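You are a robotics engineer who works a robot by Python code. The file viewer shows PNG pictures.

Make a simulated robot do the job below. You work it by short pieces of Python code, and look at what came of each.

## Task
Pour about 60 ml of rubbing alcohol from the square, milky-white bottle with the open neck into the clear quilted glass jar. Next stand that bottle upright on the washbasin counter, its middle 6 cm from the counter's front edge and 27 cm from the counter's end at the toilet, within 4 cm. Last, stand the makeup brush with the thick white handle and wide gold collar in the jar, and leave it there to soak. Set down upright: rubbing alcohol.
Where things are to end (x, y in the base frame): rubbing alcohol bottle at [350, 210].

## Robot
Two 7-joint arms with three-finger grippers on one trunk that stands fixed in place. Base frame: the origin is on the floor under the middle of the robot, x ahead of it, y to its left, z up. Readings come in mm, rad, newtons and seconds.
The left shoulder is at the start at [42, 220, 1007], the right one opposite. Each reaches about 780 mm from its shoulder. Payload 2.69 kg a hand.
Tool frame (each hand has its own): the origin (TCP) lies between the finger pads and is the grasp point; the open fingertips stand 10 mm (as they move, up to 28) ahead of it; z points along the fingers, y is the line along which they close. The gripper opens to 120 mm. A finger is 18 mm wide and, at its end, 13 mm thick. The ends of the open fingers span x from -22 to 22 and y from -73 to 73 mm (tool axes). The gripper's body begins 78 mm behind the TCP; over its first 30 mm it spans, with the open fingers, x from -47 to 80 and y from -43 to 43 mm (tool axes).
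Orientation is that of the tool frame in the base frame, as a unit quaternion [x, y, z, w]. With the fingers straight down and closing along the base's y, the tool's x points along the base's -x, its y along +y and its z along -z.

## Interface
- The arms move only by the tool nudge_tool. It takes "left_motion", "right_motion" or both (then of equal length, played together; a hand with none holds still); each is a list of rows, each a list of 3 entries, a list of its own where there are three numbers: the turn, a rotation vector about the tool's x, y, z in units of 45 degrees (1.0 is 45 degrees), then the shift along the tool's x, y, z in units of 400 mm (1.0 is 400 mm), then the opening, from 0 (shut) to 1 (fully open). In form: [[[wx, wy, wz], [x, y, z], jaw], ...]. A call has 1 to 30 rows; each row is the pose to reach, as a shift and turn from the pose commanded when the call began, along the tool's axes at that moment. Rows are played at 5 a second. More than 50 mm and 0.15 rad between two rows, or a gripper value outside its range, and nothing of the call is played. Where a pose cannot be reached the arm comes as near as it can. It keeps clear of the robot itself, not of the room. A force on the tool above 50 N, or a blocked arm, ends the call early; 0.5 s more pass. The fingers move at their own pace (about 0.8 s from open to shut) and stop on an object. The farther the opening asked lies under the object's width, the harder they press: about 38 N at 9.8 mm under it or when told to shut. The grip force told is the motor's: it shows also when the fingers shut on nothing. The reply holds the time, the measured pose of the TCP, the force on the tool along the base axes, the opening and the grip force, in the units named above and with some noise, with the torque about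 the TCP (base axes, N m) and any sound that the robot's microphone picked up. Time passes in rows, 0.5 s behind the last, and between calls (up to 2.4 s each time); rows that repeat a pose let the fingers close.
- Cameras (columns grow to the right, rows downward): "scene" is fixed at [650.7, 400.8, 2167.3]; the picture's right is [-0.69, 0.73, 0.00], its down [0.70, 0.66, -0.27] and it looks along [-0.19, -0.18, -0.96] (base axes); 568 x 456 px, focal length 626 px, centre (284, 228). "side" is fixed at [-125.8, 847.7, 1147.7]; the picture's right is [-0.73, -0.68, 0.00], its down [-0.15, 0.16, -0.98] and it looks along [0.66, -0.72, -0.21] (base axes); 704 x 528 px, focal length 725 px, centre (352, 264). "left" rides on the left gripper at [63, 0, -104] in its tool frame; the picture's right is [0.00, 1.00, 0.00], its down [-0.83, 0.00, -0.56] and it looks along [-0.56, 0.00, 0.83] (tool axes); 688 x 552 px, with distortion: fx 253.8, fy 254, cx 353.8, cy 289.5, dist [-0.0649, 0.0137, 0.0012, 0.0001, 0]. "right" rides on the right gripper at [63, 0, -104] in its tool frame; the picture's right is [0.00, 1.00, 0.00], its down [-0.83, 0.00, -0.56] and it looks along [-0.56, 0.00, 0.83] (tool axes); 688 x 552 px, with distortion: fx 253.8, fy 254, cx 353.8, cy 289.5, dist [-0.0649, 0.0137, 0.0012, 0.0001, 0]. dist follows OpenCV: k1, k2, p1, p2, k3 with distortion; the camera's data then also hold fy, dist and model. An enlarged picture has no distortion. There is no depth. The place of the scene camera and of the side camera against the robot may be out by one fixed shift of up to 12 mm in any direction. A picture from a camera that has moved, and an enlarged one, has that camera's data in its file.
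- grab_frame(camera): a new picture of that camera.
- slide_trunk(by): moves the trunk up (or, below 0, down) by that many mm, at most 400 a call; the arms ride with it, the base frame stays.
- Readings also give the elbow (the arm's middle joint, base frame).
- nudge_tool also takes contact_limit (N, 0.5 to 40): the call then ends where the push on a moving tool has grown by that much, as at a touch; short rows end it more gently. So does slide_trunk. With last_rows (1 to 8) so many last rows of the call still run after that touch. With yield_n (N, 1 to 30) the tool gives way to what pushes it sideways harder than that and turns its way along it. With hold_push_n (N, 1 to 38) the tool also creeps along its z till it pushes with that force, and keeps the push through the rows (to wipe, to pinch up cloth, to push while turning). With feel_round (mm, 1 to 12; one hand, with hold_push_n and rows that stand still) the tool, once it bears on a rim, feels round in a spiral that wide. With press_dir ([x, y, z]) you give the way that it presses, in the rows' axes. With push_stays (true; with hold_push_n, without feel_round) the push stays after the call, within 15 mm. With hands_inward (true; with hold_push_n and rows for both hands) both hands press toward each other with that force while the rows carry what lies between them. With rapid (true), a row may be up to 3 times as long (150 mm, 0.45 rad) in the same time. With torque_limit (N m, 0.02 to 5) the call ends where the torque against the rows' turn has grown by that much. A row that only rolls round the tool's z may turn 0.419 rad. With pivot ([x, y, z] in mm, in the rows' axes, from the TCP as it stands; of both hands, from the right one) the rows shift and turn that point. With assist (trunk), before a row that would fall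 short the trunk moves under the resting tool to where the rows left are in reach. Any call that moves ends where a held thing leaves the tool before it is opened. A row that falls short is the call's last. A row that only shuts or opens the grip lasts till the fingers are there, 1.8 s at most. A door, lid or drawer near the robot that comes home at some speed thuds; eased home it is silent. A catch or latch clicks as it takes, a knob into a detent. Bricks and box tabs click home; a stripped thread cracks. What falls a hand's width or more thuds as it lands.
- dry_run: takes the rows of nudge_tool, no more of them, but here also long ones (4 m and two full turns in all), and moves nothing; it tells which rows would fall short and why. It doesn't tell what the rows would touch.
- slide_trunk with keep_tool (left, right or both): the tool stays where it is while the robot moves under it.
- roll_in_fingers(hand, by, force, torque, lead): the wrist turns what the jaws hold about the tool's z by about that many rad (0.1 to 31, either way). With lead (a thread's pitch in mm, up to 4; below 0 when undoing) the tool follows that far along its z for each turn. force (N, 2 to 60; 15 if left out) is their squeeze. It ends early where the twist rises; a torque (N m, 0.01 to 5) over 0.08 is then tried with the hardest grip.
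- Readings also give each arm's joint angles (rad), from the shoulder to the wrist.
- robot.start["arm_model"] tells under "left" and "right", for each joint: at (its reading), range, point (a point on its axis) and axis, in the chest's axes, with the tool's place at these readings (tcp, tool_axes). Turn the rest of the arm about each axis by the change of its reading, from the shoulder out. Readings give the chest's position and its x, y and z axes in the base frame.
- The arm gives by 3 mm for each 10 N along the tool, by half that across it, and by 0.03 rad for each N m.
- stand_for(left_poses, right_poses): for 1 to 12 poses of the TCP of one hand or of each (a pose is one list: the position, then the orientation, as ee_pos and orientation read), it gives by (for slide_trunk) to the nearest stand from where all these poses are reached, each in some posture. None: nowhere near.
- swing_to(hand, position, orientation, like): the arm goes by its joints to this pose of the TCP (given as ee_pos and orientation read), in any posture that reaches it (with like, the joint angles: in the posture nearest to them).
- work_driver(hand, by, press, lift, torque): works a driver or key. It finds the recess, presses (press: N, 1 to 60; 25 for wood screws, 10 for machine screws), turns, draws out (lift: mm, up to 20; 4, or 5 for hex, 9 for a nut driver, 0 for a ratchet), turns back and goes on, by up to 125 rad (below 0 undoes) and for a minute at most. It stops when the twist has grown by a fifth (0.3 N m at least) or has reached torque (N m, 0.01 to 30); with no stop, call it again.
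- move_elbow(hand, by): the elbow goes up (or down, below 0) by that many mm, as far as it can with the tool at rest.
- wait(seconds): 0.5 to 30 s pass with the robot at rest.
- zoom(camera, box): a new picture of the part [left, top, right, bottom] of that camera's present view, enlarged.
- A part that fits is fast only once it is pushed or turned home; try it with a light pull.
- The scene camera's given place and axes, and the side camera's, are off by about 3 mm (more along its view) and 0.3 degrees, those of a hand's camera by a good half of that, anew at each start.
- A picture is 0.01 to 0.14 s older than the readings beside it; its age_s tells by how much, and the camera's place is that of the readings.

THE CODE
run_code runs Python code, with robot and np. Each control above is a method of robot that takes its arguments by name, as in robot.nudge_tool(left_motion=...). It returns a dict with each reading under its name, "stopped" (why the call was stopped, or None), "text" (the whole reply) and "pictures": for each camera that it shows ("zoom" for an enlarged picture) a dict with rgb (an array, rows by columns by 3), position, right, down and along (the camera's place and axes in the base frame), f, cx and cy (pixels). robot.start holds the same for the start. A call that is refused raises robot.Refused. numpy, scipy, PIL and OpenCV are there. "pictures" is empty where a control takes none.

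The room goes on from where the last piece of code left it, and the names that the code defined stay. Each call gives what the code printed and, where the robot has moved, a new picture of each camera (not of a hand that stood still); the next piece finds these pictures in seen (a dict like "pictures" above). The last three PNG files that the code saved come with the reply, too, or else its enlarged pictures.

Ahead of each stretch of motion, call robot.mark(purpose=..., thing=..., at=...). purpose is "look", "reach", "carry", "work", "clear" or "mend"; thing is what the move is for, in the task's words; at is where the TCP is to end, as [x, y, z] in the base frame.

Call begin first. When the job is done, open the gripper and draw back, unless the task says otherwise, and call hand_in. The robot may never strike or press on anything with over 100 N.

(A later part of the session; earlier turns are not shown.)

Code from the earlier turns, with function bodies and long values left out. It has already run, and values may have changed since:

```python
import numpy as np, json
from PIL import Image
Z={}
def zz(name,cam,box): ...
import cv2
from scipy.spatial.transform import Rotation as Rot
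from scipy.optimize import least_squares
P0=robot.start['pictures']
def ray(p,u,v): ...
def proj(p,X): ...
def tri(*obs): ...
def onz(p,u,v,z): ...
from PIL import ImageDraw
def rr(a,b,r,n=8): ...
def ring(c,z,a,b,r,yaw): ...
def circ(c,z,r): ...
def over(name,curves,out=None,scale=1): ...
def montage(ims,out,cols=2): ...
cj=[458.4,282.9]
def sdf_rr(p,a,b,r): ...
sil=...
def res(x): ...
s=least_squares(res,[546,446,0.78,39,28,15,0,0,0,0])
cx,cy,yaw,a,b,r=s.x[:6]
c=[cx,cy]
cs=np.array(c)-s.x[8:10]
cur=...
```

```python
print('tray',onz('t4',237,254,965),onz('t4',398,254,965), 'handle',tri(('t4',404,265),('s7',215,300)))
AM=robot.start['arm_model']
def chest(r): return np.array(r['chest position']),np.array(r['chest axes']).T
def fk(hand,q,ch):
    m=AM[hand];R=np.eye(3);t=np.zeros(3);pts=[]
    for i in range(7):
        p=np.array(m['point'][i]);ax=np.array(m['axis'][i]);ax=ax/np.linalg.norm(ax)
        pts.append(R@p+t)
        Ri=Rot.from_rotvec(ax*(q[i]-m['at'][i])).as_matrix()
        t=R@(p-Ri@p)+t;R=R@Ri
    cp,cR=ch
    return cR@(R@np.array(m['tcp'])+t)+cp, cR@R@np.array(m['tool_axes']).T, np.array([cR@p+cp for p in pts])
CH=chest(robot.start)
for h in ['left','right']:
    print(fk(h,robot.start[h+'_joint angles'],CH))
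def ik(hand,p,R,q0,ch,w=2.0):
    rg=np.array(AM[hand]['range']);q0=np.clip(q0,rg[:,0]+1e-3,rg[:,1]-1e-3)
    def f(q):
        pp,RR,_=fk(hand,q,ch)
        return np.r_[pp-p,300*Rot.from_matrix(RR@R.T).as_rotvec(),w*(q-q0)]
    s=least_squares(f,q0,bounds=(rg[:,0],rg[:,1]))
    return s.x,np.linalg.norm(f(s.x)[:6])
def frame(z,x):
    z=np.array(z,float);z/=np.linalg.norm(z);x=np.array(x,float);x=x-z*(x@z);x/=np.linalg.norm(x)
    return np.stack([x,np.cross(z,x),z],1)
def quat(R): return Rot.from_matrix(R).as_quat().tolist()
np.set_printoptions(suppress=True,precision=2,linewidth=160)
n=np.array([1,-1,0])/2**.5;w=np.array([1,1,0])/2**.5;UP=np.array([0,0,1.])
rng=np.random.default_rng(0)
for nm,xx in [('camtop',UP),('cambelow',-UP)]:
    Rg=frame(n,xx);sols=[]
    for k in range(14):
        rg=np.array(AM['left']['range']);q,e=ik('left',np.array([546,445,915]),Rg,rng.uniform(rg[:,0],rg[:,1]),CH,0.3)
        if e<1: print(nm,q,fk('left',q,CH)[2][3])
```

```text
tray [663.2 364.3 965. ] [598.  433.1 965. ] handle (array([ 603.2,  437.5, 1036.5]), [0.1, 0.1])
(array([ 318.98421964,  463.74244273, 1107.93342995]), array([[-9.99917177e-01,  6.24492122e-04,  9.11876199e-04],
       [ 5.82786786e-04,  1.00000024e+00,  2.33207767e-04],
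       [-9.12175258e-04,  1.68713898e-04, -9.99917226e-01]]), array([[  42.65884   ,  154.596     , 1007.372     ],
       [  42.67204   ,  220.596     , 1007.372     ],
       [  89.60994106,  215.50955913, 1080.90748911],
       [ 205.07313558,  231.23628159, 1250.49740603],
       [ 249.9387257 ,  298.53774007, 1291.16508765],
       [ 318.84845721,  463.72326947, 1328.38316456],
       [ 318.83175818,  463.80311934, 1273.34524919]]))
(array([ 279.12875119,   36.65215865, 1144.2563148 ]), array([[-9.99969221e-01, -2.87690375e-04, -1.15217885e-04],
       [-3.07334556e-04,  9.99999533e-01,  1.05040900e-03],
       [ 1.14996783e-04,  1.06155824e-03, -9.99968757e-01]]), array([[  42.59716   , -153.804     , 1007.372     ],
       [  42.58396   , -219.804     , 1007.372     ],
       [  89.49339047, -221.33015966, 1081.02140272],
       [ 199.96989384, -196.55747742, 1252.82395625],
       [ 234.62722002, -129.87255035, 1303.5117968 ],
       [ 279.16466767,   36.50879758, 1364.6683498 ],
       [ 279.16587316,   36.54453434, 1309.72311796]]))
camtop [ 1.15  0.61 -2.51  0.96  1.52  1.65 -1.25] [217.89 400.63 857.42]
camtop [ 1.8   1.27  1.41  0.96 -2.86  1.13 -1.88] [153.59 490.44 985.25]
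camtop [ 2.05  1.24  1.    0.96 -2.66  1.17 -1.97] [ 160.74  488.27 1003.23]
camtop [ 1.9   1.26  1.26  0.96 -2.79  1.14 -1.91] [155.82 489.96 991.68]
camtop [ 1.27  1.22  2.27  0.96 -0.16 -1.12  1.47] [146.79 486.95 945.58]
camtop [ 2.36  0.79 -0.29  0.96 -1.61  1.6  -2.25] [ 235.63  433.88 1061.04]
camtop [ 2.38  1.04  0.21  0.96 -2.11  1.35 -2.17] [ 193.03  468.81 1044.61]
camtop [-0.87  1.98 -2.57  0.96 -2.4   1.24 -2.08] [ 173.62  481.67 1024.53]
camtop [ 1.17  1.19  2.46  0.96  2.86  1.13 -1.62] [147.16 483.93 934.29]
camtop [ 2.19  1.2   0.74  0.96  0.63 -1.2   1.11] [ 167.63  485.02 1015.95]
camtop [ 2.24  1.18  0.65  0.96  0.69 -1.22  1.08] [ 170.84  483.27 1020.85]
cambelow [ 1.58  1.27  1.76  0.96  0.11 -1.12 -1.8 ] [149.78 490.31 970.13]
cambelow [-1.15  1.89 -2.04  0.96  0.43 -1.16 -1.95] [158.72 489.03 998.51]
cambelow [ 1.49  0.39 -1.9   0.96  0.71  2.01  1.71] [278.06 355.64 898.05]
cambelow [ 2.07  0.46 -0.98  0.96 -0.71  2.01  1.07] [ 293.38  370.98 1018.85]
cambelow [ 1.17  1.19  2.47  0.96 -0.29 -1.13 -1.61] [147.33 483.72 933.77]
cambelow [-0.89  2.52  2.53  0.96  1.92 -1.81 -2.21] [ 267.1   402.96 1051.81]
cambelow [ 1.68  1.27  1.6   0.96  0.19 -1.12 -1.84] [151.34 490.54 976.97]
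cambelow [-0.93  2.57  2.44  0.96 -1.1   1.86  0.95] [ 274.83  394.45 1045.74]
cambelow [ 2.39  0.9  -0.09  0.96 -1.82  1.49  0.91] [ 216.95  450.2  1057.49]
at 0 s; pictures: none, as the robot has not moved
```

```python
from scipy.spatial.transform import Slerp
from scipy.interpolate import CubicSpline, PchipInterpolator
r=robot.grab_frame(camera='side');print(r['text']);
CMD={h:(np.array(robot.start[h+'_ee_pos'],float),Rot.from_quat(robot.start[h+'_orientation']).as_matrix()) for h in ['left','right']}
LAST=robot.start
def rows(hand,poses):
    p0,R0=CMD[hand];out=[]
    for p,R,j in poses:
        out.append([(Rot.from_matrix(R0.T@R).as_rotvec()/(np.pi/4)).tolist(),(R0.T@(np.array(p)-p0)/400).tolist(),float(j)])
    return out
def steps(hand,poses):
    p0,R0=CMD[hand];o=[]
    for p,R,j in poses:
        o.append((np.linalg.norm(p-p0),Rot.from_matrix(R0.T@R).magnitude()));p0,R0=p,R
    return np.array(o).max(0)
def show(r):
    print('t',r.get('time'),'stopped',r['stopped'])
    for h in ['left','right']:
        if h+'_ee_pos' in r: print(h,r[h+'_ee_pos'],r[h+'_orientation'],'F',r[h+'_ft_force'],'T',r[h+'_ft_torque'],'w',r[h+'_gripper_width'],r[h+'_grasp_force'],'q',r[h+'_joint angles'],'el',r[h+'_elbow'])
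def go(left=None,right=None,**kw):
    global LAST
    a={}
    if left is not None:a['left_motion']=rows('left',left)
    if right is not None:a['right_motion']=rows('right',right)
    r=robot.nudge_tool(**a,**kw);LAST=r
    for h,ps in [('left',left),('right',right)]:
        if ps is None: continue
        if r['stopped'] is None: CMD[h]=(np.array(ps[-1][0],float),ps[-1][1])
        else: CMD[h]=(np.array(r[h+'_ee_pos'],float),Rot.from_quat(r[h+'_orientation']).as_matrix())
    return r
def box(x0,x1,y0,y1,z0,z1,st=10):
    g=np.meshgrid(*[np.linspace(a,b,max(2,int((b-a)/st)+1)) for a,b in [(x0,x1),(y0,y1),(z0,z1)]]);return np.stack([k.ravel() for k in g],1)
def handpts(wd):
    h=wd/2
    return np.vstack([box(-22,22,h,h+13,-30,15),box(-9,9,-h-13,-h,-30,15),box(-22,22,h-5,h+22,-55,-30),box(-12,12,-h-22,-h+5,-55,-30),box(-25,25,-(h+22+43)/2,(h+22+43)/2,-78,-55),box(-47,50,-43,43,-165,-78,14),box(45,88,-28,28,-135,-78,12)])
def d_cyl(P,c,rad,z0,z1):
    dr=np.linalg.norm(P[:,:2]-c,axis=1)-rad;dz=np.maximum(P[:,2]-z1,z0-P[:,2])
    return np.hypot(np.maximum(dr,0),np.maximum(dz,0))+np.minimum(np.maximum(dr,dz),0)
def d_rr(P,c,yaw,a,b,r,z0,z1):
    R=np.array([[np.cos(yaw),-np.sin(yaw)],[np.sin(yaw),np.cos(yaw)]]);dr=sdf_rr((P[:,:2]-c)@R,a,b,r);dz=np.maximum(P[:,2]-z1,z0-P[:,2])
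    return np.hypot(np.maximum(dr,0),np.maximum(dz,0))+np.minimum(np.maximum(dr,dz),0)
OBS={'pump':lambda P:np.minimum(np.minimum(d_rr(P,[391,440],np.radians(45),29,38,28,805,985),d_cyl(P,[391,440],19,985,1050)),d_cyl(P,[379,462],15,1025,1048)),
 'tray':lambda P:np.minimum(d_cyl(P,[663,364],97,805,1140),d_cyl(P,[603,437],13,805,1100)),
 'sponge':lambda P:d_cyl(P,[470,420],34,805,862),
 'jar':lambda P:d_cyl(P,[458.4,283],35,805,901),
 'counter':lambda P:d_rr(P,[560,0],0,270,480,1,0,806),
 'bottle':lambda P:np.minimum(d_rr(P,BC[0],BC[1],38,27.5,11,805,985),d_cyl(P,BC[0],16,985,1019))}
BC=[np.array([546,445.]),np.radians(45)]
def check(hand,poses,q0,ch,held=None,skip=(),verbose=True):
    q=np.array(q0,float);best={}
    for i,(p,R,j) in enumerate(poses):
        q,e=ik(hand,p,R,q,ch,3.0);J=fk(hand,q,ch)[2]
        H=handpts(j*120)@R.T+p
        if held is not None: H=np.vstack([H,held@R.T+p])
        t=np.linspace(0,1,12)[:,None]
        A=np.vstack([J[1]+t*(J[3]-J[1]),J[3]+t*(J[5]-J[3]),J[5]+t*(p-165*R[:,2]-J[5])])
        ds={k:(round(f(H).min()),round(f(A).min()-58)) for k,f in OBS.items() if k not in skip}
        if verbose: print(i,p.round(),q,'e%.1f'%e,J[3].round(),{k:v for k,v in ds.items() if min(v)<45})
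    return q
def ease(N,a=0.25,b=0.3):
    t=np.linspace(0,1,2001);v=np.ones_like(t)
    if a>0:v=np.minimum(v,0.15+0.85*np.sin(np.minimum(t/a,1)*np.pi/2))
    if b>0:v=np.minimum(v,0.1+0.9*np.sin(np.minimum((1-t)/b,1)*np.pi/2))
    s=np.cumsum(v);s=(s-s[0])/(s[-1]-s[0]);return np.interp(np.arange(1,N+1)/N,t,s)
Rg=frame(n,-UP);G=np.array([546,445,922.])
p0,R0=CMD['left']
print(Rot.from_matrix(R0.T@Rg).as_rotvec(),Rot.from_matrix(R0.T@Rg).magnitude())
PRE=G-85*n+10*w+[0,0,4]
def bez(P,s):
    P=[np.array(x,float) for x in P]
    while len(P)>1:P=[a*(1-s)+b*s for a,b in zip(P[:-1],P[1:])]
    return P[0]
sl=Slerp([0,1],Rot.from_matrix([R0,Rg]))
path1=[(bez([p0,[370,590,1110],[440,590,950],PRE],s),sl(s).as_matrix(),1-s*(1-104/120)) for s in ease(17,0.2,0.2)]
print(steps('left',path1))
q=check('left',path1,robot.start['left_joint angles'],CH)
q=check('left',[(G-d*n+d/8.5*w,Rg,104/120) for d in [60,40,20,0]],q,CH)
print(robot.dry_run(left_motion=rows('left',path1+[(G,Rg,0.8)]))['text'])
```

```text
taken
[ 0.61 -1.48  0.61] 1.7153314347337076
[22.69  0.12]
0 [ 321.  472. 1108.] [ 2.97 -0.03 -1.35  1.23  0.6  -1.77 -1.2 ] e0.0 [ 203.  240. 1251.] {}
1 [ 329.  488. 1106.] [ 2.97  0.04 -1.37  1.18  0.67 -1.77 -1.24] e0.0 [ 202.  260. 1250.] {}
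2 [ 339.  507. 1101.] [ 2.97  0.12 -1.37  1.13  0.75 -1.76 -1.29] e0.0 [ 199.  284. 1246.] {}
3 [ 351.  524. 1092.] [ 2.97  0.21 -1.37  1.09  0.83 -1.75 -1.34] e0.0 [ 196.  308. 1241.] {'pump': (40, 166)}
4 [ 363.  538. 1081.] [ 2.97  0.29 -1.34  1.07  0.91 -1.72 -1.4 ] e0.0 [ 192.  329. 1234.] {'pump': (30, 159)}
5 [ 375.  550. 1067.] [ 2.97  0.36 -1.31  1.05  0.98 -1.7  -1.46] e0.0 [ 189.  349. 1226.] {'pump': (18, 152)}
6 [ 387.  558. 1051.] [ 2.97  0.44 -1.25  1.05  1.03 -1.66 -1.52] e0.0 [ 184.  368. 1217.] {'pump': (12, 144)}
7 [ 399.  563. 1035.] [ 2.96  0.51 -1.19  1.04  1.08 -1.64 -1.6 ] e0.0 [ 181.  386. 1205.] {'pump': (17, 136)}
8 [ 412.  565. 1017.] [ 2.95  0.59 -1.12  1.04  1.13 -1.62 -1.67] e0.0 [ 179.  403. 1192.] {'pump': (25, 129)}
9 [ 424.  565. 1000.] [ 2.92  0.66 -1.05  1.02  1.18 -1.6  -1.75] e0.0 [ 177.  419. 1175.] {'pump': (28, 124)}
10 [436. 562. 983.] [ 2.88  0.74 -0.96  1.    1.22 -1.6  -1.83] e0.0 [ 177.  433. 1157.] {'pump': (28, 120)}
11 [448. 556. 967.] [ 2.81  0.81 -0.85  0.97  1.26 -1.61 -1.9 ] e0.0 [ 178.  446. 1135.] {'pump': (29, 111)}
12 [460. 548. 953.] [ 2.73  0.87 -0.73  0.93  1.3  -1.63 -1.97] e0.0 [ 181.  456. 1112.] {'pump': (31, 103)}
13 [472. 538. 941.] [ 2.61  0.92 -0.58  0.88  1.34 -1.66 -2.03] e0.0 [ 186.  463. 1088.] {'pump': (27, 95)}
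14 [482. 526. 932.] [ 2.48  0.95 -0.45  0.82  1.39 -1.69 -2.08] e0.0 [ 193.  465. 1065.] {'pump': (23, 87)}
15 [490. 517. 928.] [ 2.37  0.96 -0.35  0.77  1.44 -1.73 -2.11] e0.0 [ 199.  464. 1048.] {'pump': (21, 80)}
16 [493. 512. 926.] [ 2.33  0.96 -0.3   0.75  1.46 -1.74 -2.12] e0.0 [ 202.  464. 1040.] {'pump': (20, 75)}
0 [509. 492. 922.] [ 2.35  0.91 -0.3   0.83  1.47 -1.69 -2.17] e0.0 [ 211.  456. 1049.] {'pump': (17, 59), 'bottle': (23, 139)}
1 [521. 477. 922.] [ 2.38  0.87 -0.3   0.89  1.48 -1.66 -2.2 ] e0.0 [ 218.  449. 1056.] {'pump': (15, 45), 'counter': (42, 104), 'bottle': (11, 120)}
2 [534. 461. 922.] [ 2.39  0.84 -0.29  0.93  1.49 -1.62 -2.22] e0.0 [ 225.  443. 1062.] {'pump': (18, 31), 'tray': (42, 162), 'sponge': (36, 87), 'counter': (32, 94), 'bottle': (12, 100)}
3 [546. 445. 922.] [ 2.39  0.8  -0.28  0.97  1.5  -1.58 -2.24] e0.0 [ 232.  435. 1066.] {'pump': (28, 16), 'tray': (22, 143), 'sponge': (19, 70), 'counter': (28, 84), 'bottle': (13, 80)}
every row is in reach
at 0 s; pictures: scene, side
```

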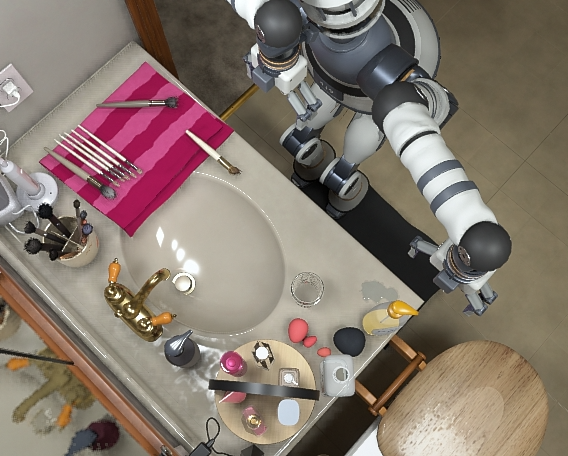

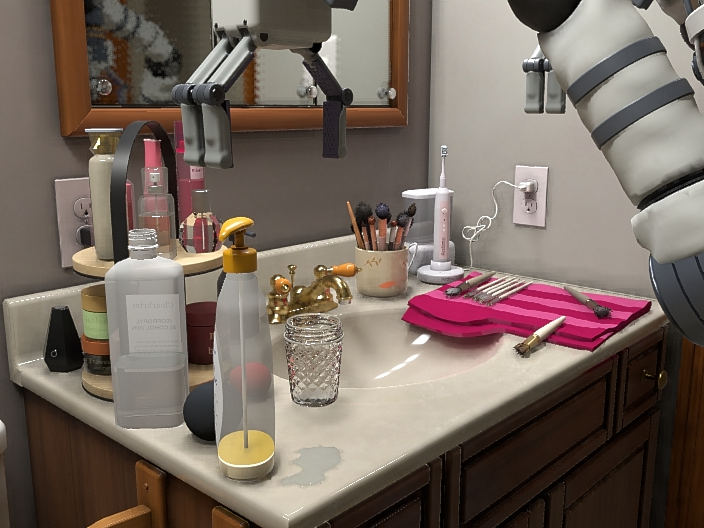

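```python
zz('h1','side',[160,0,370,175]);zz('h2','scene',[390,190,530,330])
def onplane(p,u,v,pt,nn):
    c,d=ray(p,u,v);nn=np.array(nn,float);return (c+d*((np.array(pt)-c)@nn)/(d@nn)).round(1)
for uv in [(346,96),(354,96),(335,157),(324,152)]: print(uv,onplane('side0',*uv,[317.6,0,0],[1,0,0])-p0)
PRE=G-85*n+16*w+[0,0,4]
ss=ease(18,0.2,0.2)
path1=[(bez([p0,[345,630,1125],[440,610,950],PRE],s),sl(s).as_matrix(),1-s*(1-102/120)) for s in ss]
print(steps('left',path1))
q=check('left',path1,robot.start['left_joint angles'],CH)
print(robot.dry_run(left_motion=rows('left',path1+[(G,Rg,0.8)]))['text'])
```

```text
h1 (528, 704, 3) {'position': array([-125.8,  847.7, 1147.7]), 'right': array([-0.73, -0.68,  0.  ]), 'down': array([-0.15,  0.16, -0.98]), 'along': array([ 0.66, -0.72, -0.21]), 'f': 2188.4, 'cx': 614.5, 'cy': 796.5, 'age_s': 0.054}
h2 (456, 568, 3) {'position': array([ 650.7,  400.8, 2167.3]), 'right': array([-0.69,  0.73,  0.  ]), 'down': array([ 0.7 ,  0.66, -0.27]), 'along': array([-0.19, -0.18, -0.96]), 'f': 2040.4, 'cx': -289.3, 'cy': 123.8, 'age_s': 0.049}
(346, 96) [  0.  -85.9  47.1]
(354, 96) [  0.  -96.2  47.2]
(335, 157) [  0.  -71.8  -4.7]
(324, 152) [  0.  -58.4   0.2]
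[24.03  0.11]
0 [ 319.  473. 1109.] [ 2.97 -0.02 -1.36  1.22  0.6  -1.78 -1.2 ] e0.0 [ 203.  242. 1251.] {}
1 [ 324.  493. 1109.] [ 2.97  0.05 -1.38  1.16  0.66 -1.78 -1.24] e0.0 [ 201.  264. 1250.] {}
2 [ 330.  515. 1106.] [ 2.97  0.15 -1.4   1.08  0.74 -1.79 -1.29] e0.0 [ 198.  292. 1245.] {}
3 [ 339.  537. 1100.] [ 2.97  0.25 -1.4   1.01  0.82 -1.79 -1.33] e0.0 [ 193.  320. 1238.] {}
4 [ 349.  554. 1091.] [ 2.97  0.34 -1.39  0.96  0.9  -1.78 -1.38] e0.0 [ 188.  345. 1229.] {}
5 [ 360.  568. 1078.] [ 2.97  0.43 -1.35  0.92  0.96 -1.76 -1.42] e0.0 [ 183.  366. 1219.] {'pump': (40, 175)}
6 [ 371.  578. 1064.] [ 2.97  0.5  -1.3   0.89  1.01 -1.74 -1.46] e0.0 [ 178.  385. 1208.] {'pump': (37, 170)}
7 [ 384.  584. 1049.] [ 2.96  0.58 -1.24  0.88  1.06 -1.71 -1.52] e0.0 [ 175.  402. 1196.] {'pump': (37, 163)}
8 [ 397.  587. 1032.] [ 2.94  0.64 -1.17  0.87  1.1  -1.69 -1.58] e0.0 [ 173.  416. 1182.] {'pump': (41, 155)}
9 [ 410.  587. 1015.] [ 2.91  0.71 -1.1   0.87  1.15 -1.67 -1.65] e0.0 [ 172.  429. 1167.] {}
10 [423. 584. 997.] [ 2.87  0.77 -1.01  0.86  1.19 -1.66 -1.72] e0.0 [ 173.  440. 1150.] {}
11 [437. 578. 981.] [ 2.81  0.83 -0.91  0.84  1.24 -1.65 -1.79] e0.0 [ 175.  450. 1132.] {'pump': (44, 123)}
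12 [450. 570. 965.] [ 2.73  0.88 -0.79  0.82  1.28 -1.65 -1.86] e0.0 [ 178.  458. 1112.] {'pump': (43, 113)}
13 [463. 559. 952.] [ 2.63  0.92 -0.66  0.79  1.33 -1.67 -1.93] e0.0 [ 183.  464. 1091.] {'pump': (42, 103)}
14 [476. 546. 940.] [ 2.51  0.95 -0.53  0.76  1.38 -1.69 -1.99] e0.0 [ 190.  466. 1069.] {'pump': (37, 95)}
15 [487. 532. 932.] [ 2.38  0.96 -0.4   0.72  1.44 -1.72 -2.03] e0.0 [ 197.  466. 1049.] {'pump': (31, 86)}
16 [494. 522. 927.] [ 2.3   0.96 -0.32  0.68  1.49 -1.75 -2.06] e0.0 [ 203.  464. 1035.] {'pump': (28, 77)}
17 [497. 516. 926.] [ 2.26  0.95 -0.28  0.67  1.51 -1.76 -2.08] e0.0 [ 206.  463. 1029.] {'pump': (27, 72), 'bottle': (43, 165)}
every row is in reach
at 0 s; pictures: scene, side, h1.png, h2.png
```

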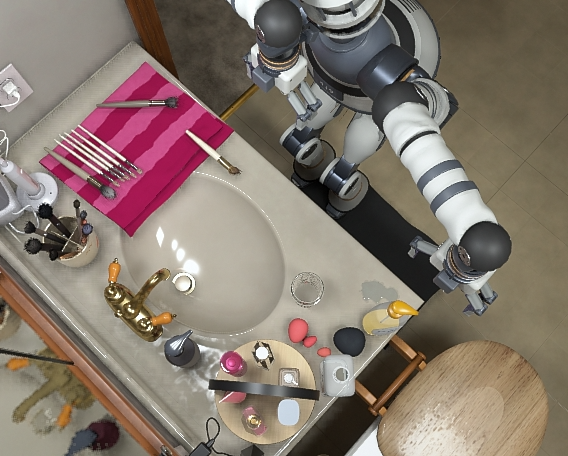

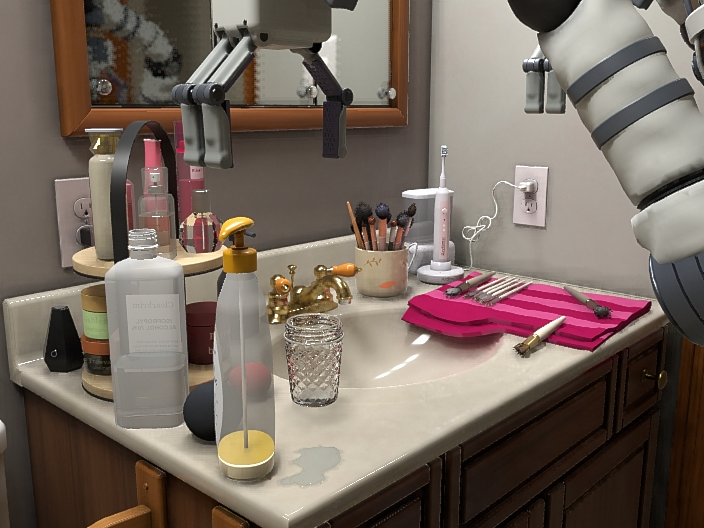

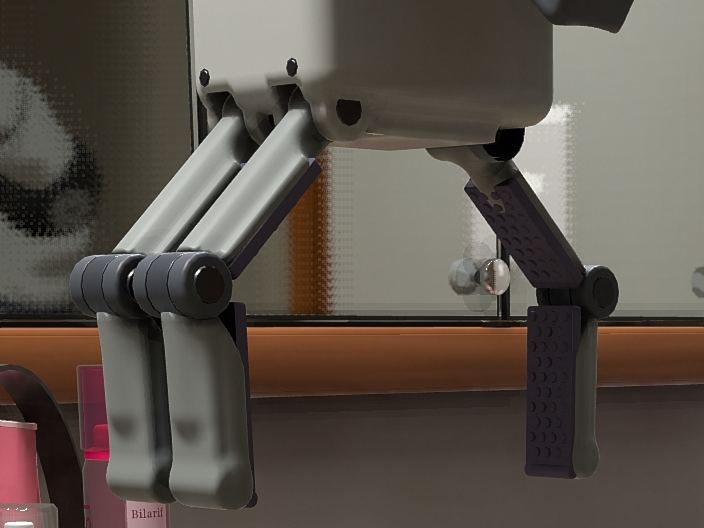

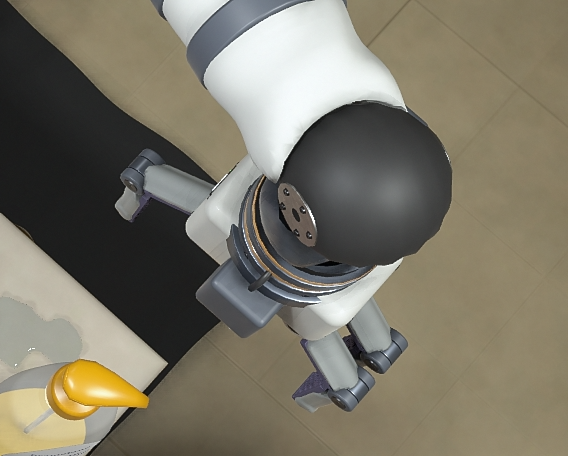

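```python
robot.mark(purpose='reach',thing='rubbing alcohol bottle',at=G.tolist())
r=go(left=path1);show(r);print(r['text'])
```

```text
t 4.2 stopped None
left [496.6, 517.8, 924.7] [0.27, 0.653, -0.268, 0.655] F [-0.1, -0.3, 0.7] T [0.0, -0.02, 0.0] w 101.9 0.1 q [2.25, 0.969, -0.243, 0.653, 1.48, -1.745, -2.072] el [203.0, 461.9, 1028.6]
right [279.0, 35.6, 1144.0] [0.0, 1.0, 0.0, 0.0] F [-0.2, 0.6, 0.5] T [0.01, -0.03, 0.01] w 120.0 0.0 q [2.964, 0.017, 1.543, 1.161, -0.607, -1.915, 1.309] el [199.6, -198.2, 1252.9]
time: 4.2
left_ee_pos: [496.6, 517.8, 924.7]
left_orientation: [0.27, 0.653, -0.268, 0.655]
left_ft_force: [-0.1, -0.3, 0.7]
left_ft_torque: [0.0, -0.02, 0.0]
left_gripper_width: 101.9
left_grasp_force: 0.1
left_joint angles: [2.25, 0.969, -0.243, 0.653, 1.48, -1.745, -2.072]
left_elbow: [203.0, 461.9, 1028.6]
right_ee_pos: [279.0, 35.6, 1144.0]
right_orientation: [0.0, 1.0, 0.0, 0.0]
right_ft_force: [-0.2, 0.6, 0.5]
right_ft_torque: [0.01, -0.03, 0.01]
right_gripper_width: 120.0
right_grasp_force: 0.0
right_joint angles: [2.964, 0.017, 1.543, 1.161, -0.607, -1.915, 1.309]
right_elbow: [199.6, -198.2, 1252.9]
left joints allow a turn about the tool's z of: [0.873, -5.061]
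trunk travel left (down, up): [-375.0, 63.0]
chest position: [23.5, -0.2, 1014.2]
chest axes: [[0.9257, 0.0, -0.3782], [0.0, 1.0, 0.0], [0.3782, 0.0, 0.9257]]
at 4 s; pictures: scene, left, side
```

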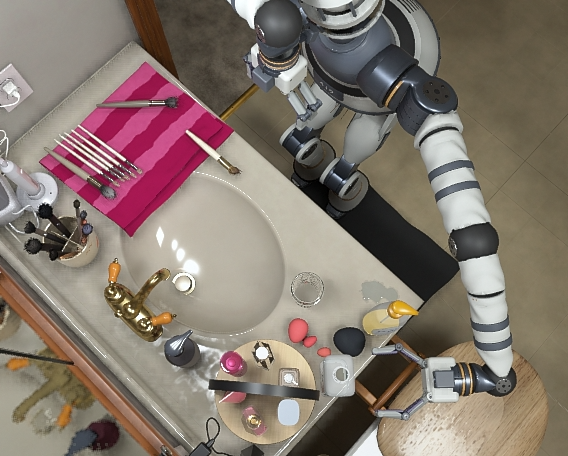

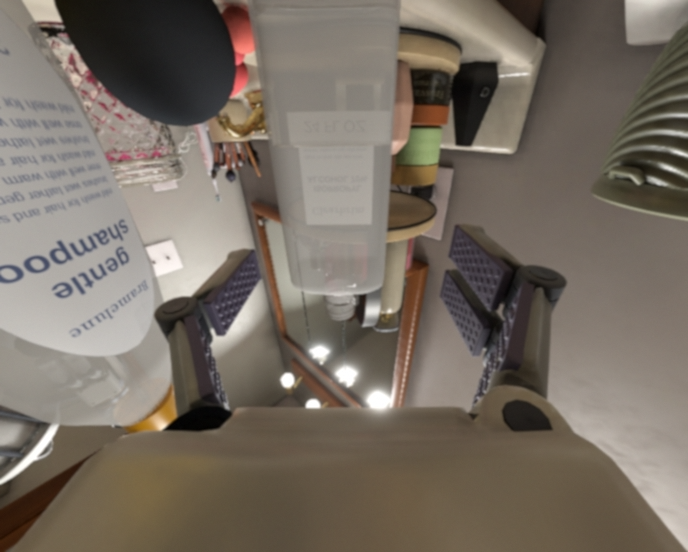

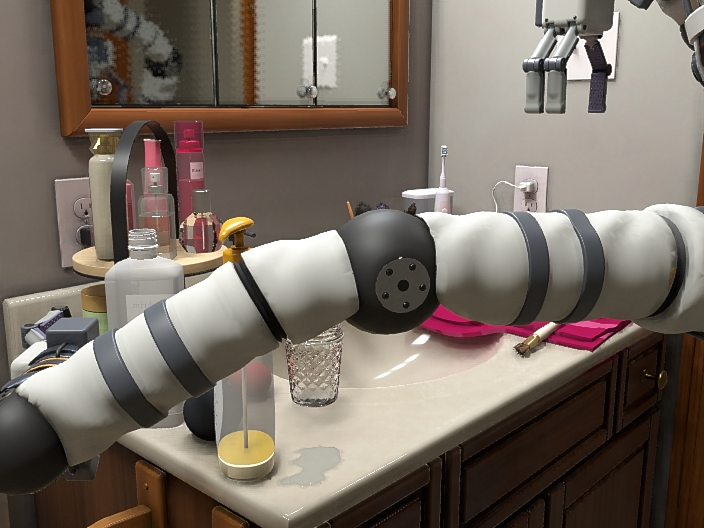

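```python
Z['L1']=seen['left']
zz('l3','left',[220,0,460,190]);zz('l4','left',[250,180,430,330]);zz('t5','scene',[310,220,530,430])
c=[546,445];yaw=np.radians(45);a,b,r_=37.7,27.5,12
cur=[ring(c,811,a,b,r_,yaw),ring(c,874,a-1.5,b-1.5,r_-1.5,yaw),ring(c,970,a,b,r_,yaw),circ(c,1000,16),circ(c,1018.5,13.3)]
montage([over(k,cur) for k in ['l3','l4']],'m1.png')
```

```text
l3 (548, 688, 3) {'position': array([423.9, 591.6, 861.5]), 'right': array([0.7 , 0.71, 0.01]), 'down': array([-0.4 ,  0.39,  0.83]), 'along': array([ 0.59, -0.59,  0.56]), 'f': 652.2, 'cx': 382.8, 'cy': 806.2, 'age_s': 0.036}
l4 (548, 688, 3) {'position': array([423.9, 591.6, 861.5]), 'right': array([0.7 , 0.71, 0.01]), 'down': array([-0.4 ,  0.39,  0.83]), 'along': array([ 0.59, -0.59,  0.56]), 'f': 908.6, 'cx': 395.1, 'cy': 401.3, 'age_s': 0.036}
t5 (456, 568, 3) {'position': array([ 650.7,  400.8, 2167.3]), 'right': array([-0.69,  0.73,  0.  ]), 'down': array([ 0.7 ,  0.66, -0.27]), 'along': array([-0.19, -0.18, -0.96]), 'f': 1360.2, 'cx': -11.3, 'cy': 17.4, 'age_s': 0.051}
at 4 s; pictures: l4.png, t5.png, m1.png
```

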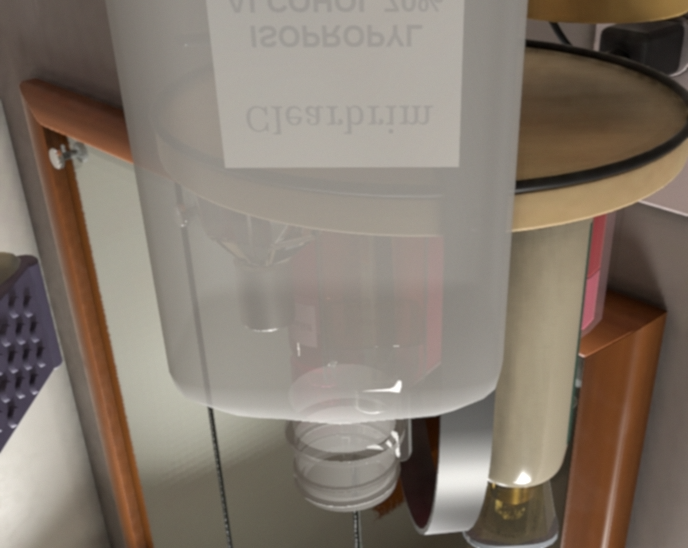

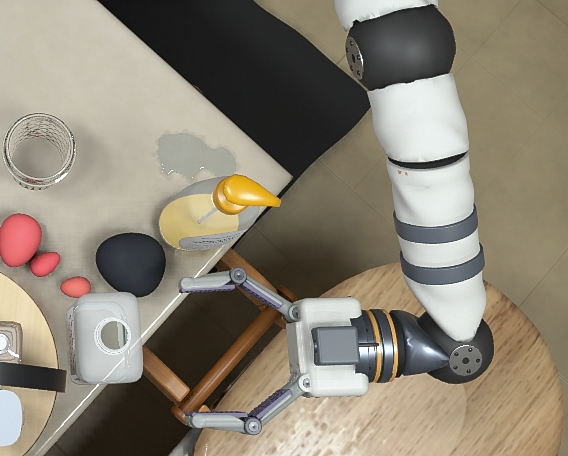

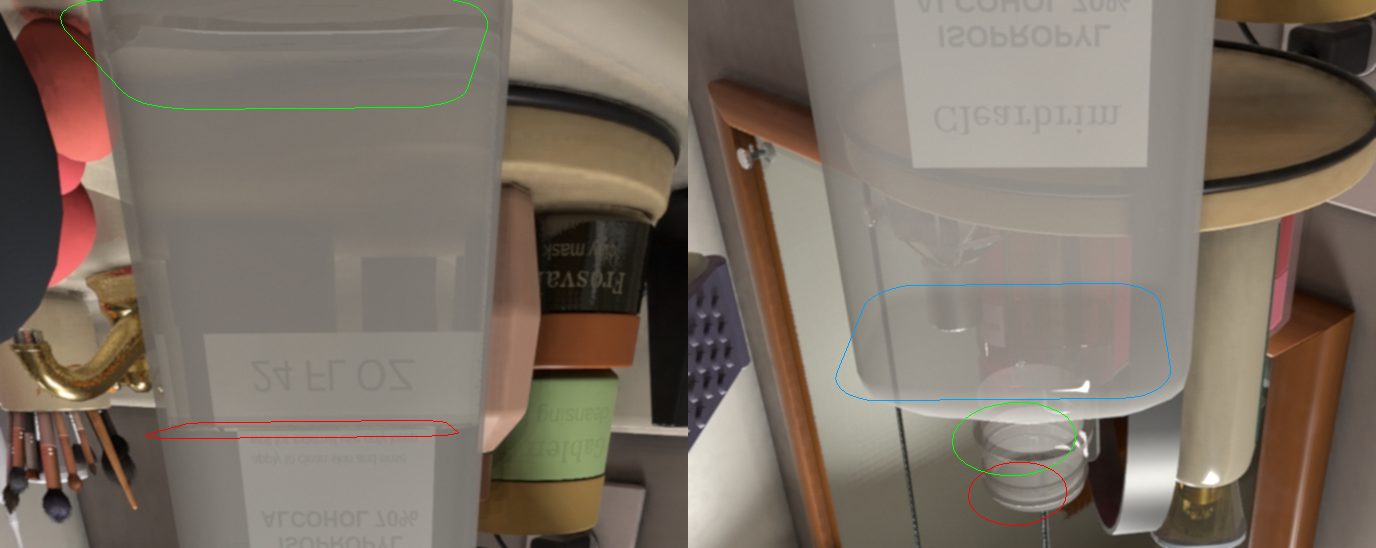

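```python
pm=np.array(r['left_ee_pos']);Rm=Rot.from_quat(r['left_orientation']).as_matrix()
k1=onz('t5',238,276,pm[2]+11);k2=onz('t5',252,426,pm[2]+24)
print('knuckles in tool',(k1-pm)@Rm,(k2-pm)@Rm)
PTS={'mouth':[('s2',315,52),('t3',295,281),('l2',359,426),('l4',346,479)],
'jar':[('s4',324,96),('t1',155,104)],
'btip':[('s5',424,190),('t2',159,157),('r1',131,342)],
'collar':[('s5',285,287),('t2',282,262),('r1',402,319)],
'towel':[('s5',566,341),('t2',337,154),('r1',302,98)],
'tube':[('s6',181,214),('t1',354,194),('l1',465,378)],
'puddle':[('s6',314,352),('l1',470,240)],
'labelL':[('s2',236,360),('l4',459,166)],
'labelR':[('s2',489,356),('l4',225,167)]}
def camkey(nm):
    p=Z[nm]['position']
    if np.allclose(p,P0['side']['position']):return 'side'
    if np.allclose(p,P0['scene']['position']):return 'scene'
    return 'left' if nm[0] in 'lL' else 'right'
CK=['side','scene','left','right']
def corrected(nm,x):
    p=dict(Z[nm]);k=CK.index(camkey(nm));d=x[3+6*k:9+6*k]
    A=np.stack([p['right'],p['down'],p['along']],1)
    pos=np.array(p['position'])+A@d[:3]+(x[:3] if k<2 else 0);A=A@Rot.from_rotvec(d[3:]).as_matrix()
    p.update(position=pos,right=A[:,0],down=A[:,1],along=A[:,2]);return p
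sig=np.r_[6,6,6,[2,2,3,.003,.003,.003]*2,[1,1,1.5,.0018,.0018,.0018]*2]
def BA(extra=None):
    names=list(PTS)
    def f(x):
        o=[]
        for i,k in enumerate(names):
            X=x[27+3*i:30+3*i]
            for nm,u,v in PTS[k]:
                c,d=ray(corrected(nm,x),u,v);e=X-c;o+=list((e-d*(e@d))/0.7)
        if extra: o+=list(extra(x))
        return np.r_[o,x[:27]/sig]
    x0=np.r_[np.zeros(27),np.concatenate([tri(*PTS[k])[0] for k in names])]
    s=least_squares(f,x0,x_scale=np.r_[sig,np.ones(3*len(names))])
    print('shift',s.x[:3],'cost',s.cost)
    for i,k in enumerate(names):print(k,s.x[27+3*i:30+3*i])
    return s.x
def ex(x):
    p=corrected('t5',x);a=(onz_(p,238,276,pm[2]+11)-pm)@Rm;b=(onz_(p,252,426,pm[2]+24)-pm)@Rm
    return [(a[1]+b[1])/2/1.0]
def onz_(p,u,v,z):
    c,d=ray(p,u,v);return c+d*(z-c[2])/d[2]
XB=BA();XB=BA(ex)
```

```text
knuckles in tool [-11.3  -68.17 -33.77] [-23.83  59.86 -33.11]
shift [ 2.77  2.53 -3.04] cost 6.799046609919316
mouth [ 550.2   447.33 1014.81]
jar [462.12 284.58 897.22]
btip [ 372.98 -175.67  820.48]
collar [366.85 -76.15 813.38]
towel [ 292.34 -102.26  807.98]
tube [394.78 441.97 818.9 ]
puddle [341.98 445.12 802.35]
labelL [590.63 448.76 938.22]
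labelR [550.43 407.02 938.32]
shift [ 2.74  2.32 -3.15] cost 6.828001056678532
mouth [ 550.12  447.18 1014.83]
jar [462.03 284.45 897.28]
btip [ 372.93 -175.68  820.58]
collar [366.8  -76.17 813.49]
towel [ 292.31 -102.29  808.08]
tube [394.7  441.81 818.97]
puddle [341.92 444.96 802.41]
labelL [590.64 448.56 938.24]
labelR [550.41 406.82 938.33]
at 4 s; pictures: none, as the robot has not moved
```

```python
def cor(p,key):
    p=dict(p);k=CK.index(key);d=XB[3+6*k:9+6*k]
    A=np.stack([p['right'],p['down'],p['along']],1)
    pos=np.array(p['position'])+A@d[:3]+(XB[:3] if k<2 else 0);A=A@Rot.from_rotvec(d[3:]).as_matrix()
    p.update(position=pos,right=A[:,0],down=A[:,1],along=A[:,2]);return p
C={}
for k in Z:
    C[k]=cor(Z[k],k[:-1] if k[:-1] in CK else camkey(k))
def zc(name,cam,box):
    p=robot.zoom(camera=cam,box=box)['pictures']['zoom'];Z[name]=p;C[name]=cor(p,cam)
    Image.fromarray(p['rgb']).save(name+'.png');return C[name]
SH=np.array([3.7,1.8,-3.5])
OBS0=dict(OBS)
for k in ['pump','tray','sponge','jar','counter']:
    OBS[k]=(lambda f:(lambda P:f(P-SH)))(OBS0[k])
ya=np.radians(45.7);w=np.array([np.cos(ya),np.sin(ya),0]);n=np.array([np.sin(ya),-np.cos(ya),0])
BC[0]=np.array([550,447.2]);BC[1]=ya
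Rg2=frame(n,-UP);G=np.array([550,447.2,921.])
pc,Rc=CMD['left'];sl=Slerp([0,1],Rot.from_matrix([Rc,Rg2]))
path2=[(bez([pc,G-35*n+3*w+[0,0,1],G],s),sl(s).as_matrix(),(102-6*s)/120) for s in ease(7,0.25,0.45)]
check('left',path2,LAST['left_joint angles'],chest(LAST))
JG=69.5/120
path2+=[(G,Rg2,88/120),(G,Rg2,80/120),(G,Rg2,74/120),(G,Rg2,JG),(G,Rg2,JG)]
r=go(left=path2);show(r)
```

```text
0 [503. 509. 925.] [ 2.29  0.95 -0.26  0.71  1.47 -1.73 -2.1 ] e0.0 [ 206.  461. 1034.] {'pump': (22, 71), 'bottle': (37, 156)}
1 [513. 495. 924.] [ 2.33  0.92 -0.27  0.79  1.47 -1.69 -2.14] e0.0 [ 212.  456. 1043.] {'pump': (19, 60), 'bottle': (22, 139)}
2 [523. 481. 923.] [ 2.36  0.88 -0.28  0.84  1.47 -1.65 -2.17] e0.0 [ 217.  450. 1051.] {'pump': (17, 48), 'bottle': (10, 123)}
3 [532. 469. 922.] [ 2.37  0.86 -0.27  0.89  1.48 -1.62 -2.19] e0.0 [ 222.  445. 1056.] {'pump': (18, 38), 'sponge': (41, 95), 'counter': (38, 100), 'bottle': (8, 107)}
4 [541. 458. 921.] [ 2.38  0.83 -0.27  0.92  1.49 -1.59 -2.21] e0.0 [ 227.  440. 1059.] {'pump': (23, 28), 'tray': (35, 156), 'sponge': (31, 83), 'counter': (33, 92), 'bottle': (9, 93)}
5 [547. 450. 921.] [ 2.38  0.82 -0.26  0.94  1.5  -1.58 -2.22] e0.0 [ 231.  437. 1061.] {'pump': (29, 20), 'tray': (26, 147), 'sponge': (23, 74), 'counter': (31, 87), 'bottle': (10, 84)}
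6 [550. 447. 921.] [ 2.38  0.81 -0.26  0.94  1.5  -1.57 -2.22] e0.0 [ 232.  435. 1062.] {'pump': (30, 17), 'tray': (22, 143), 'sponge': (20, 71), 'counter': (30, 85), 'bottle': (10, 80)}
t 7.5 stopped None
left [550.2, 447.8, 920.9] [0.266, 0.655, -0.266, 0.655] F [0.0, -1.1, 0.2] T [0.04, 0.0, 0.0] w 75.3 18.7 q [2.335, 0.791, -0.278, 0.922, 1.552, -1.59, -2.227] el [236.9, 433.2, 1058.7]
right [279.1, 35.6, 1143.9] [0.0, 1.0, 0.0, 0.0] F [-1.6, 0.1, 0.0] T [-0.02, 0.0, 0.03] w 120.0 0.1 q [2.946, 0.023, 1.538, 1.18, -0.607, -1.897, 1.311] el [197.8, -197.0, 1256.0]
at 8 s; pictures: scene, left, side
```

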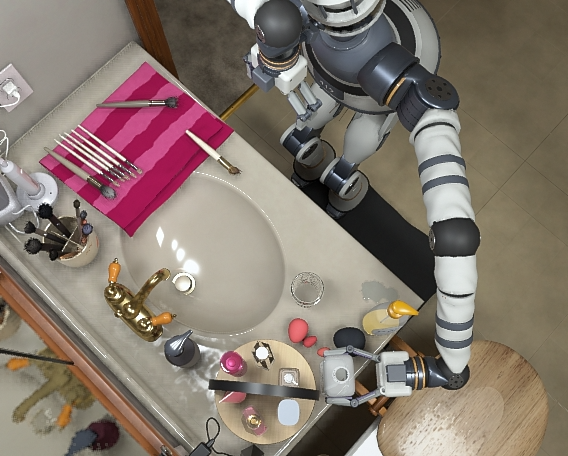

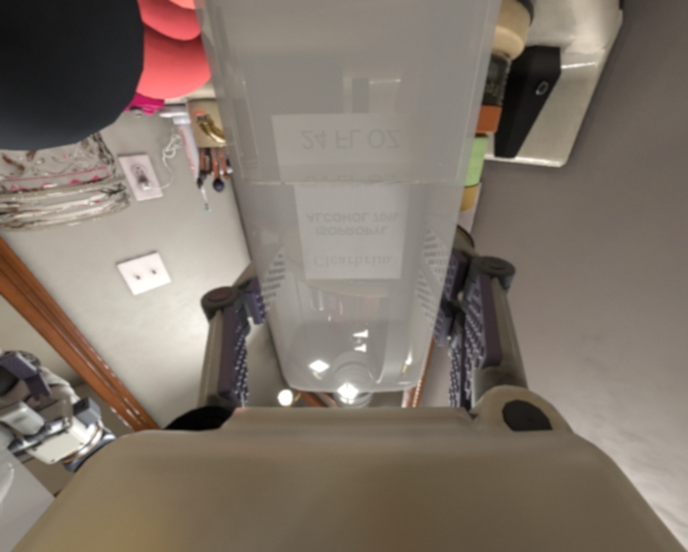

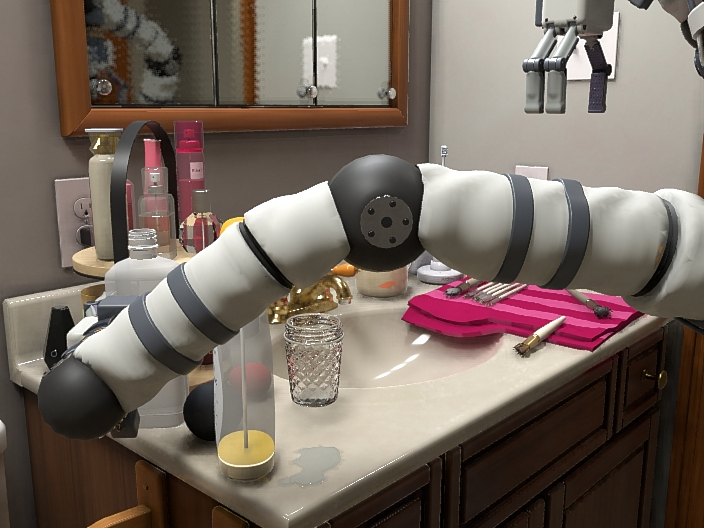

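```python
print(r['text']);RG=r
Z['L2']=seen['left'];C['L2']=cor(seen['left'],'left')
zc('t6','scene',[305,325,425,420]);zc('l5','left',[200,90,500,300])
cur=[ring(BC[0],z,a,b,12,ya) for z,a,b in [(807,37.9,28),(870,36.5,26.5),(967,37.9,28)]]+[circ(BC[0],1015,13.3)]
montage([over(C['t6'],cur),over(C['l5'],cur)],'m1.png')
# interior model: h above base
def interior(a=36.7,b=26.6,rc=12,st=1.0,h0=2.0,hs=165,hn=186,H=213,rn=11.9):
    g=np.mgrid[-38+st/2:38:st,-28+st/2:28:st].reshape(2,-1).T;out=[]
    for h in np.arange(h0+st/2,H,st):
        if h<hs:A,B,Rr=a,b,rc
        elif h<hn:
            t=np.interp((h-hs)/(hn-hs),[0,.45,1],[0,.28,1]);A=a+(rn-a)*t;B=b+(rn-b)*t;Rr=rc+(rn-rc)*t
        else:A=B=Rr=rn
        k=g[sdf_rr(g,A,B,Rr)<0];out.append(np.c_[k,np.full(len(k),h)])
    return np.vstack(out)+np.random.default_rng(0).uniform(-.5,.5,(sum(map(len,out)),3))*st
VOX=interior();print('capacity',len(VOX)/1000,'liquid',(VOX[:,2]<68).sum()/1000)
def Vkeep(th,head=0):
    t=np.radians(th);z=VOX[:,2]*np.cos(t)-VOX[:,0]*np.sin(t);lip=213*np.cos(t)-11.9*np.sin(t)
    return (z<lip+head).sum()/1000
for th in [75,80,84,86,87,88,89,90,91,92,93,94]:print(th,Vkeep(th),Vkeep(th,2))
```

```text
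time: 7.5
left_ee_pos: [550.2, 447.8, 920.9]
left_orientation: [0.266, 0.655, -0.266, 0.655]
left_ft_force: [0.0, -1.1, 0.2]
left_mean force: [-0.33, -0.49, 0.02]
left_ft_torque: [0.04, 0.0, 0.0]
left_gripper_width: 75.3
left_grasp_force: 18.7
left_joint angles: [2.335, 0.791, -0.278, 0.922, 1.552, -1.59, -2.227]
left_elbow: [236.9, 433.2, 1058.7]
right_ee_pos: [279.1, 35.6, 1143.9]
right_orientation: [0.0, 1.0, 0.0, 0.0]
right_ft_force: [-1.6, 0.1, 0.0]
right_mean force: [-0.22, -0.17, -0.16]
right_ft_torque: [-0.02, 0.0, 0.03]
right_gripper_width: 120.0
right_grasp_force: 0.1
right_joint angles: [2.946, 0.023, 1.538, 1.18, -0.607, -1.897, 1.311]
right_elbow: [197.8, -197.0, 1256.0]
left joints allow a turn about the tool's z of: [0.698, -5.236]
trunk travel left (down, up): [-375.0, 63.0]
chest position: [21.9, 0.1, 1017.9]
chest axes: [[0.9302, 0.0, -0.367], [0.0, 1.0, 0.0], [0.367, 0.0, 0.9302]]
capacity 684.336 liquid 253.704
75 527.844 544.71
80 428.739 449.22
84 344.788 364.925
86 303.465 323.424
87 282.818 302.765
88 262.218 282.188
89 241.752 261.574
90 221.258 241.001
91 200.756 220.436
92 180.3 199.917
93 159.783 179.356
94 139.308 158.706
at 8 s; pictures: t6.png, l5.png, m1.png
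```

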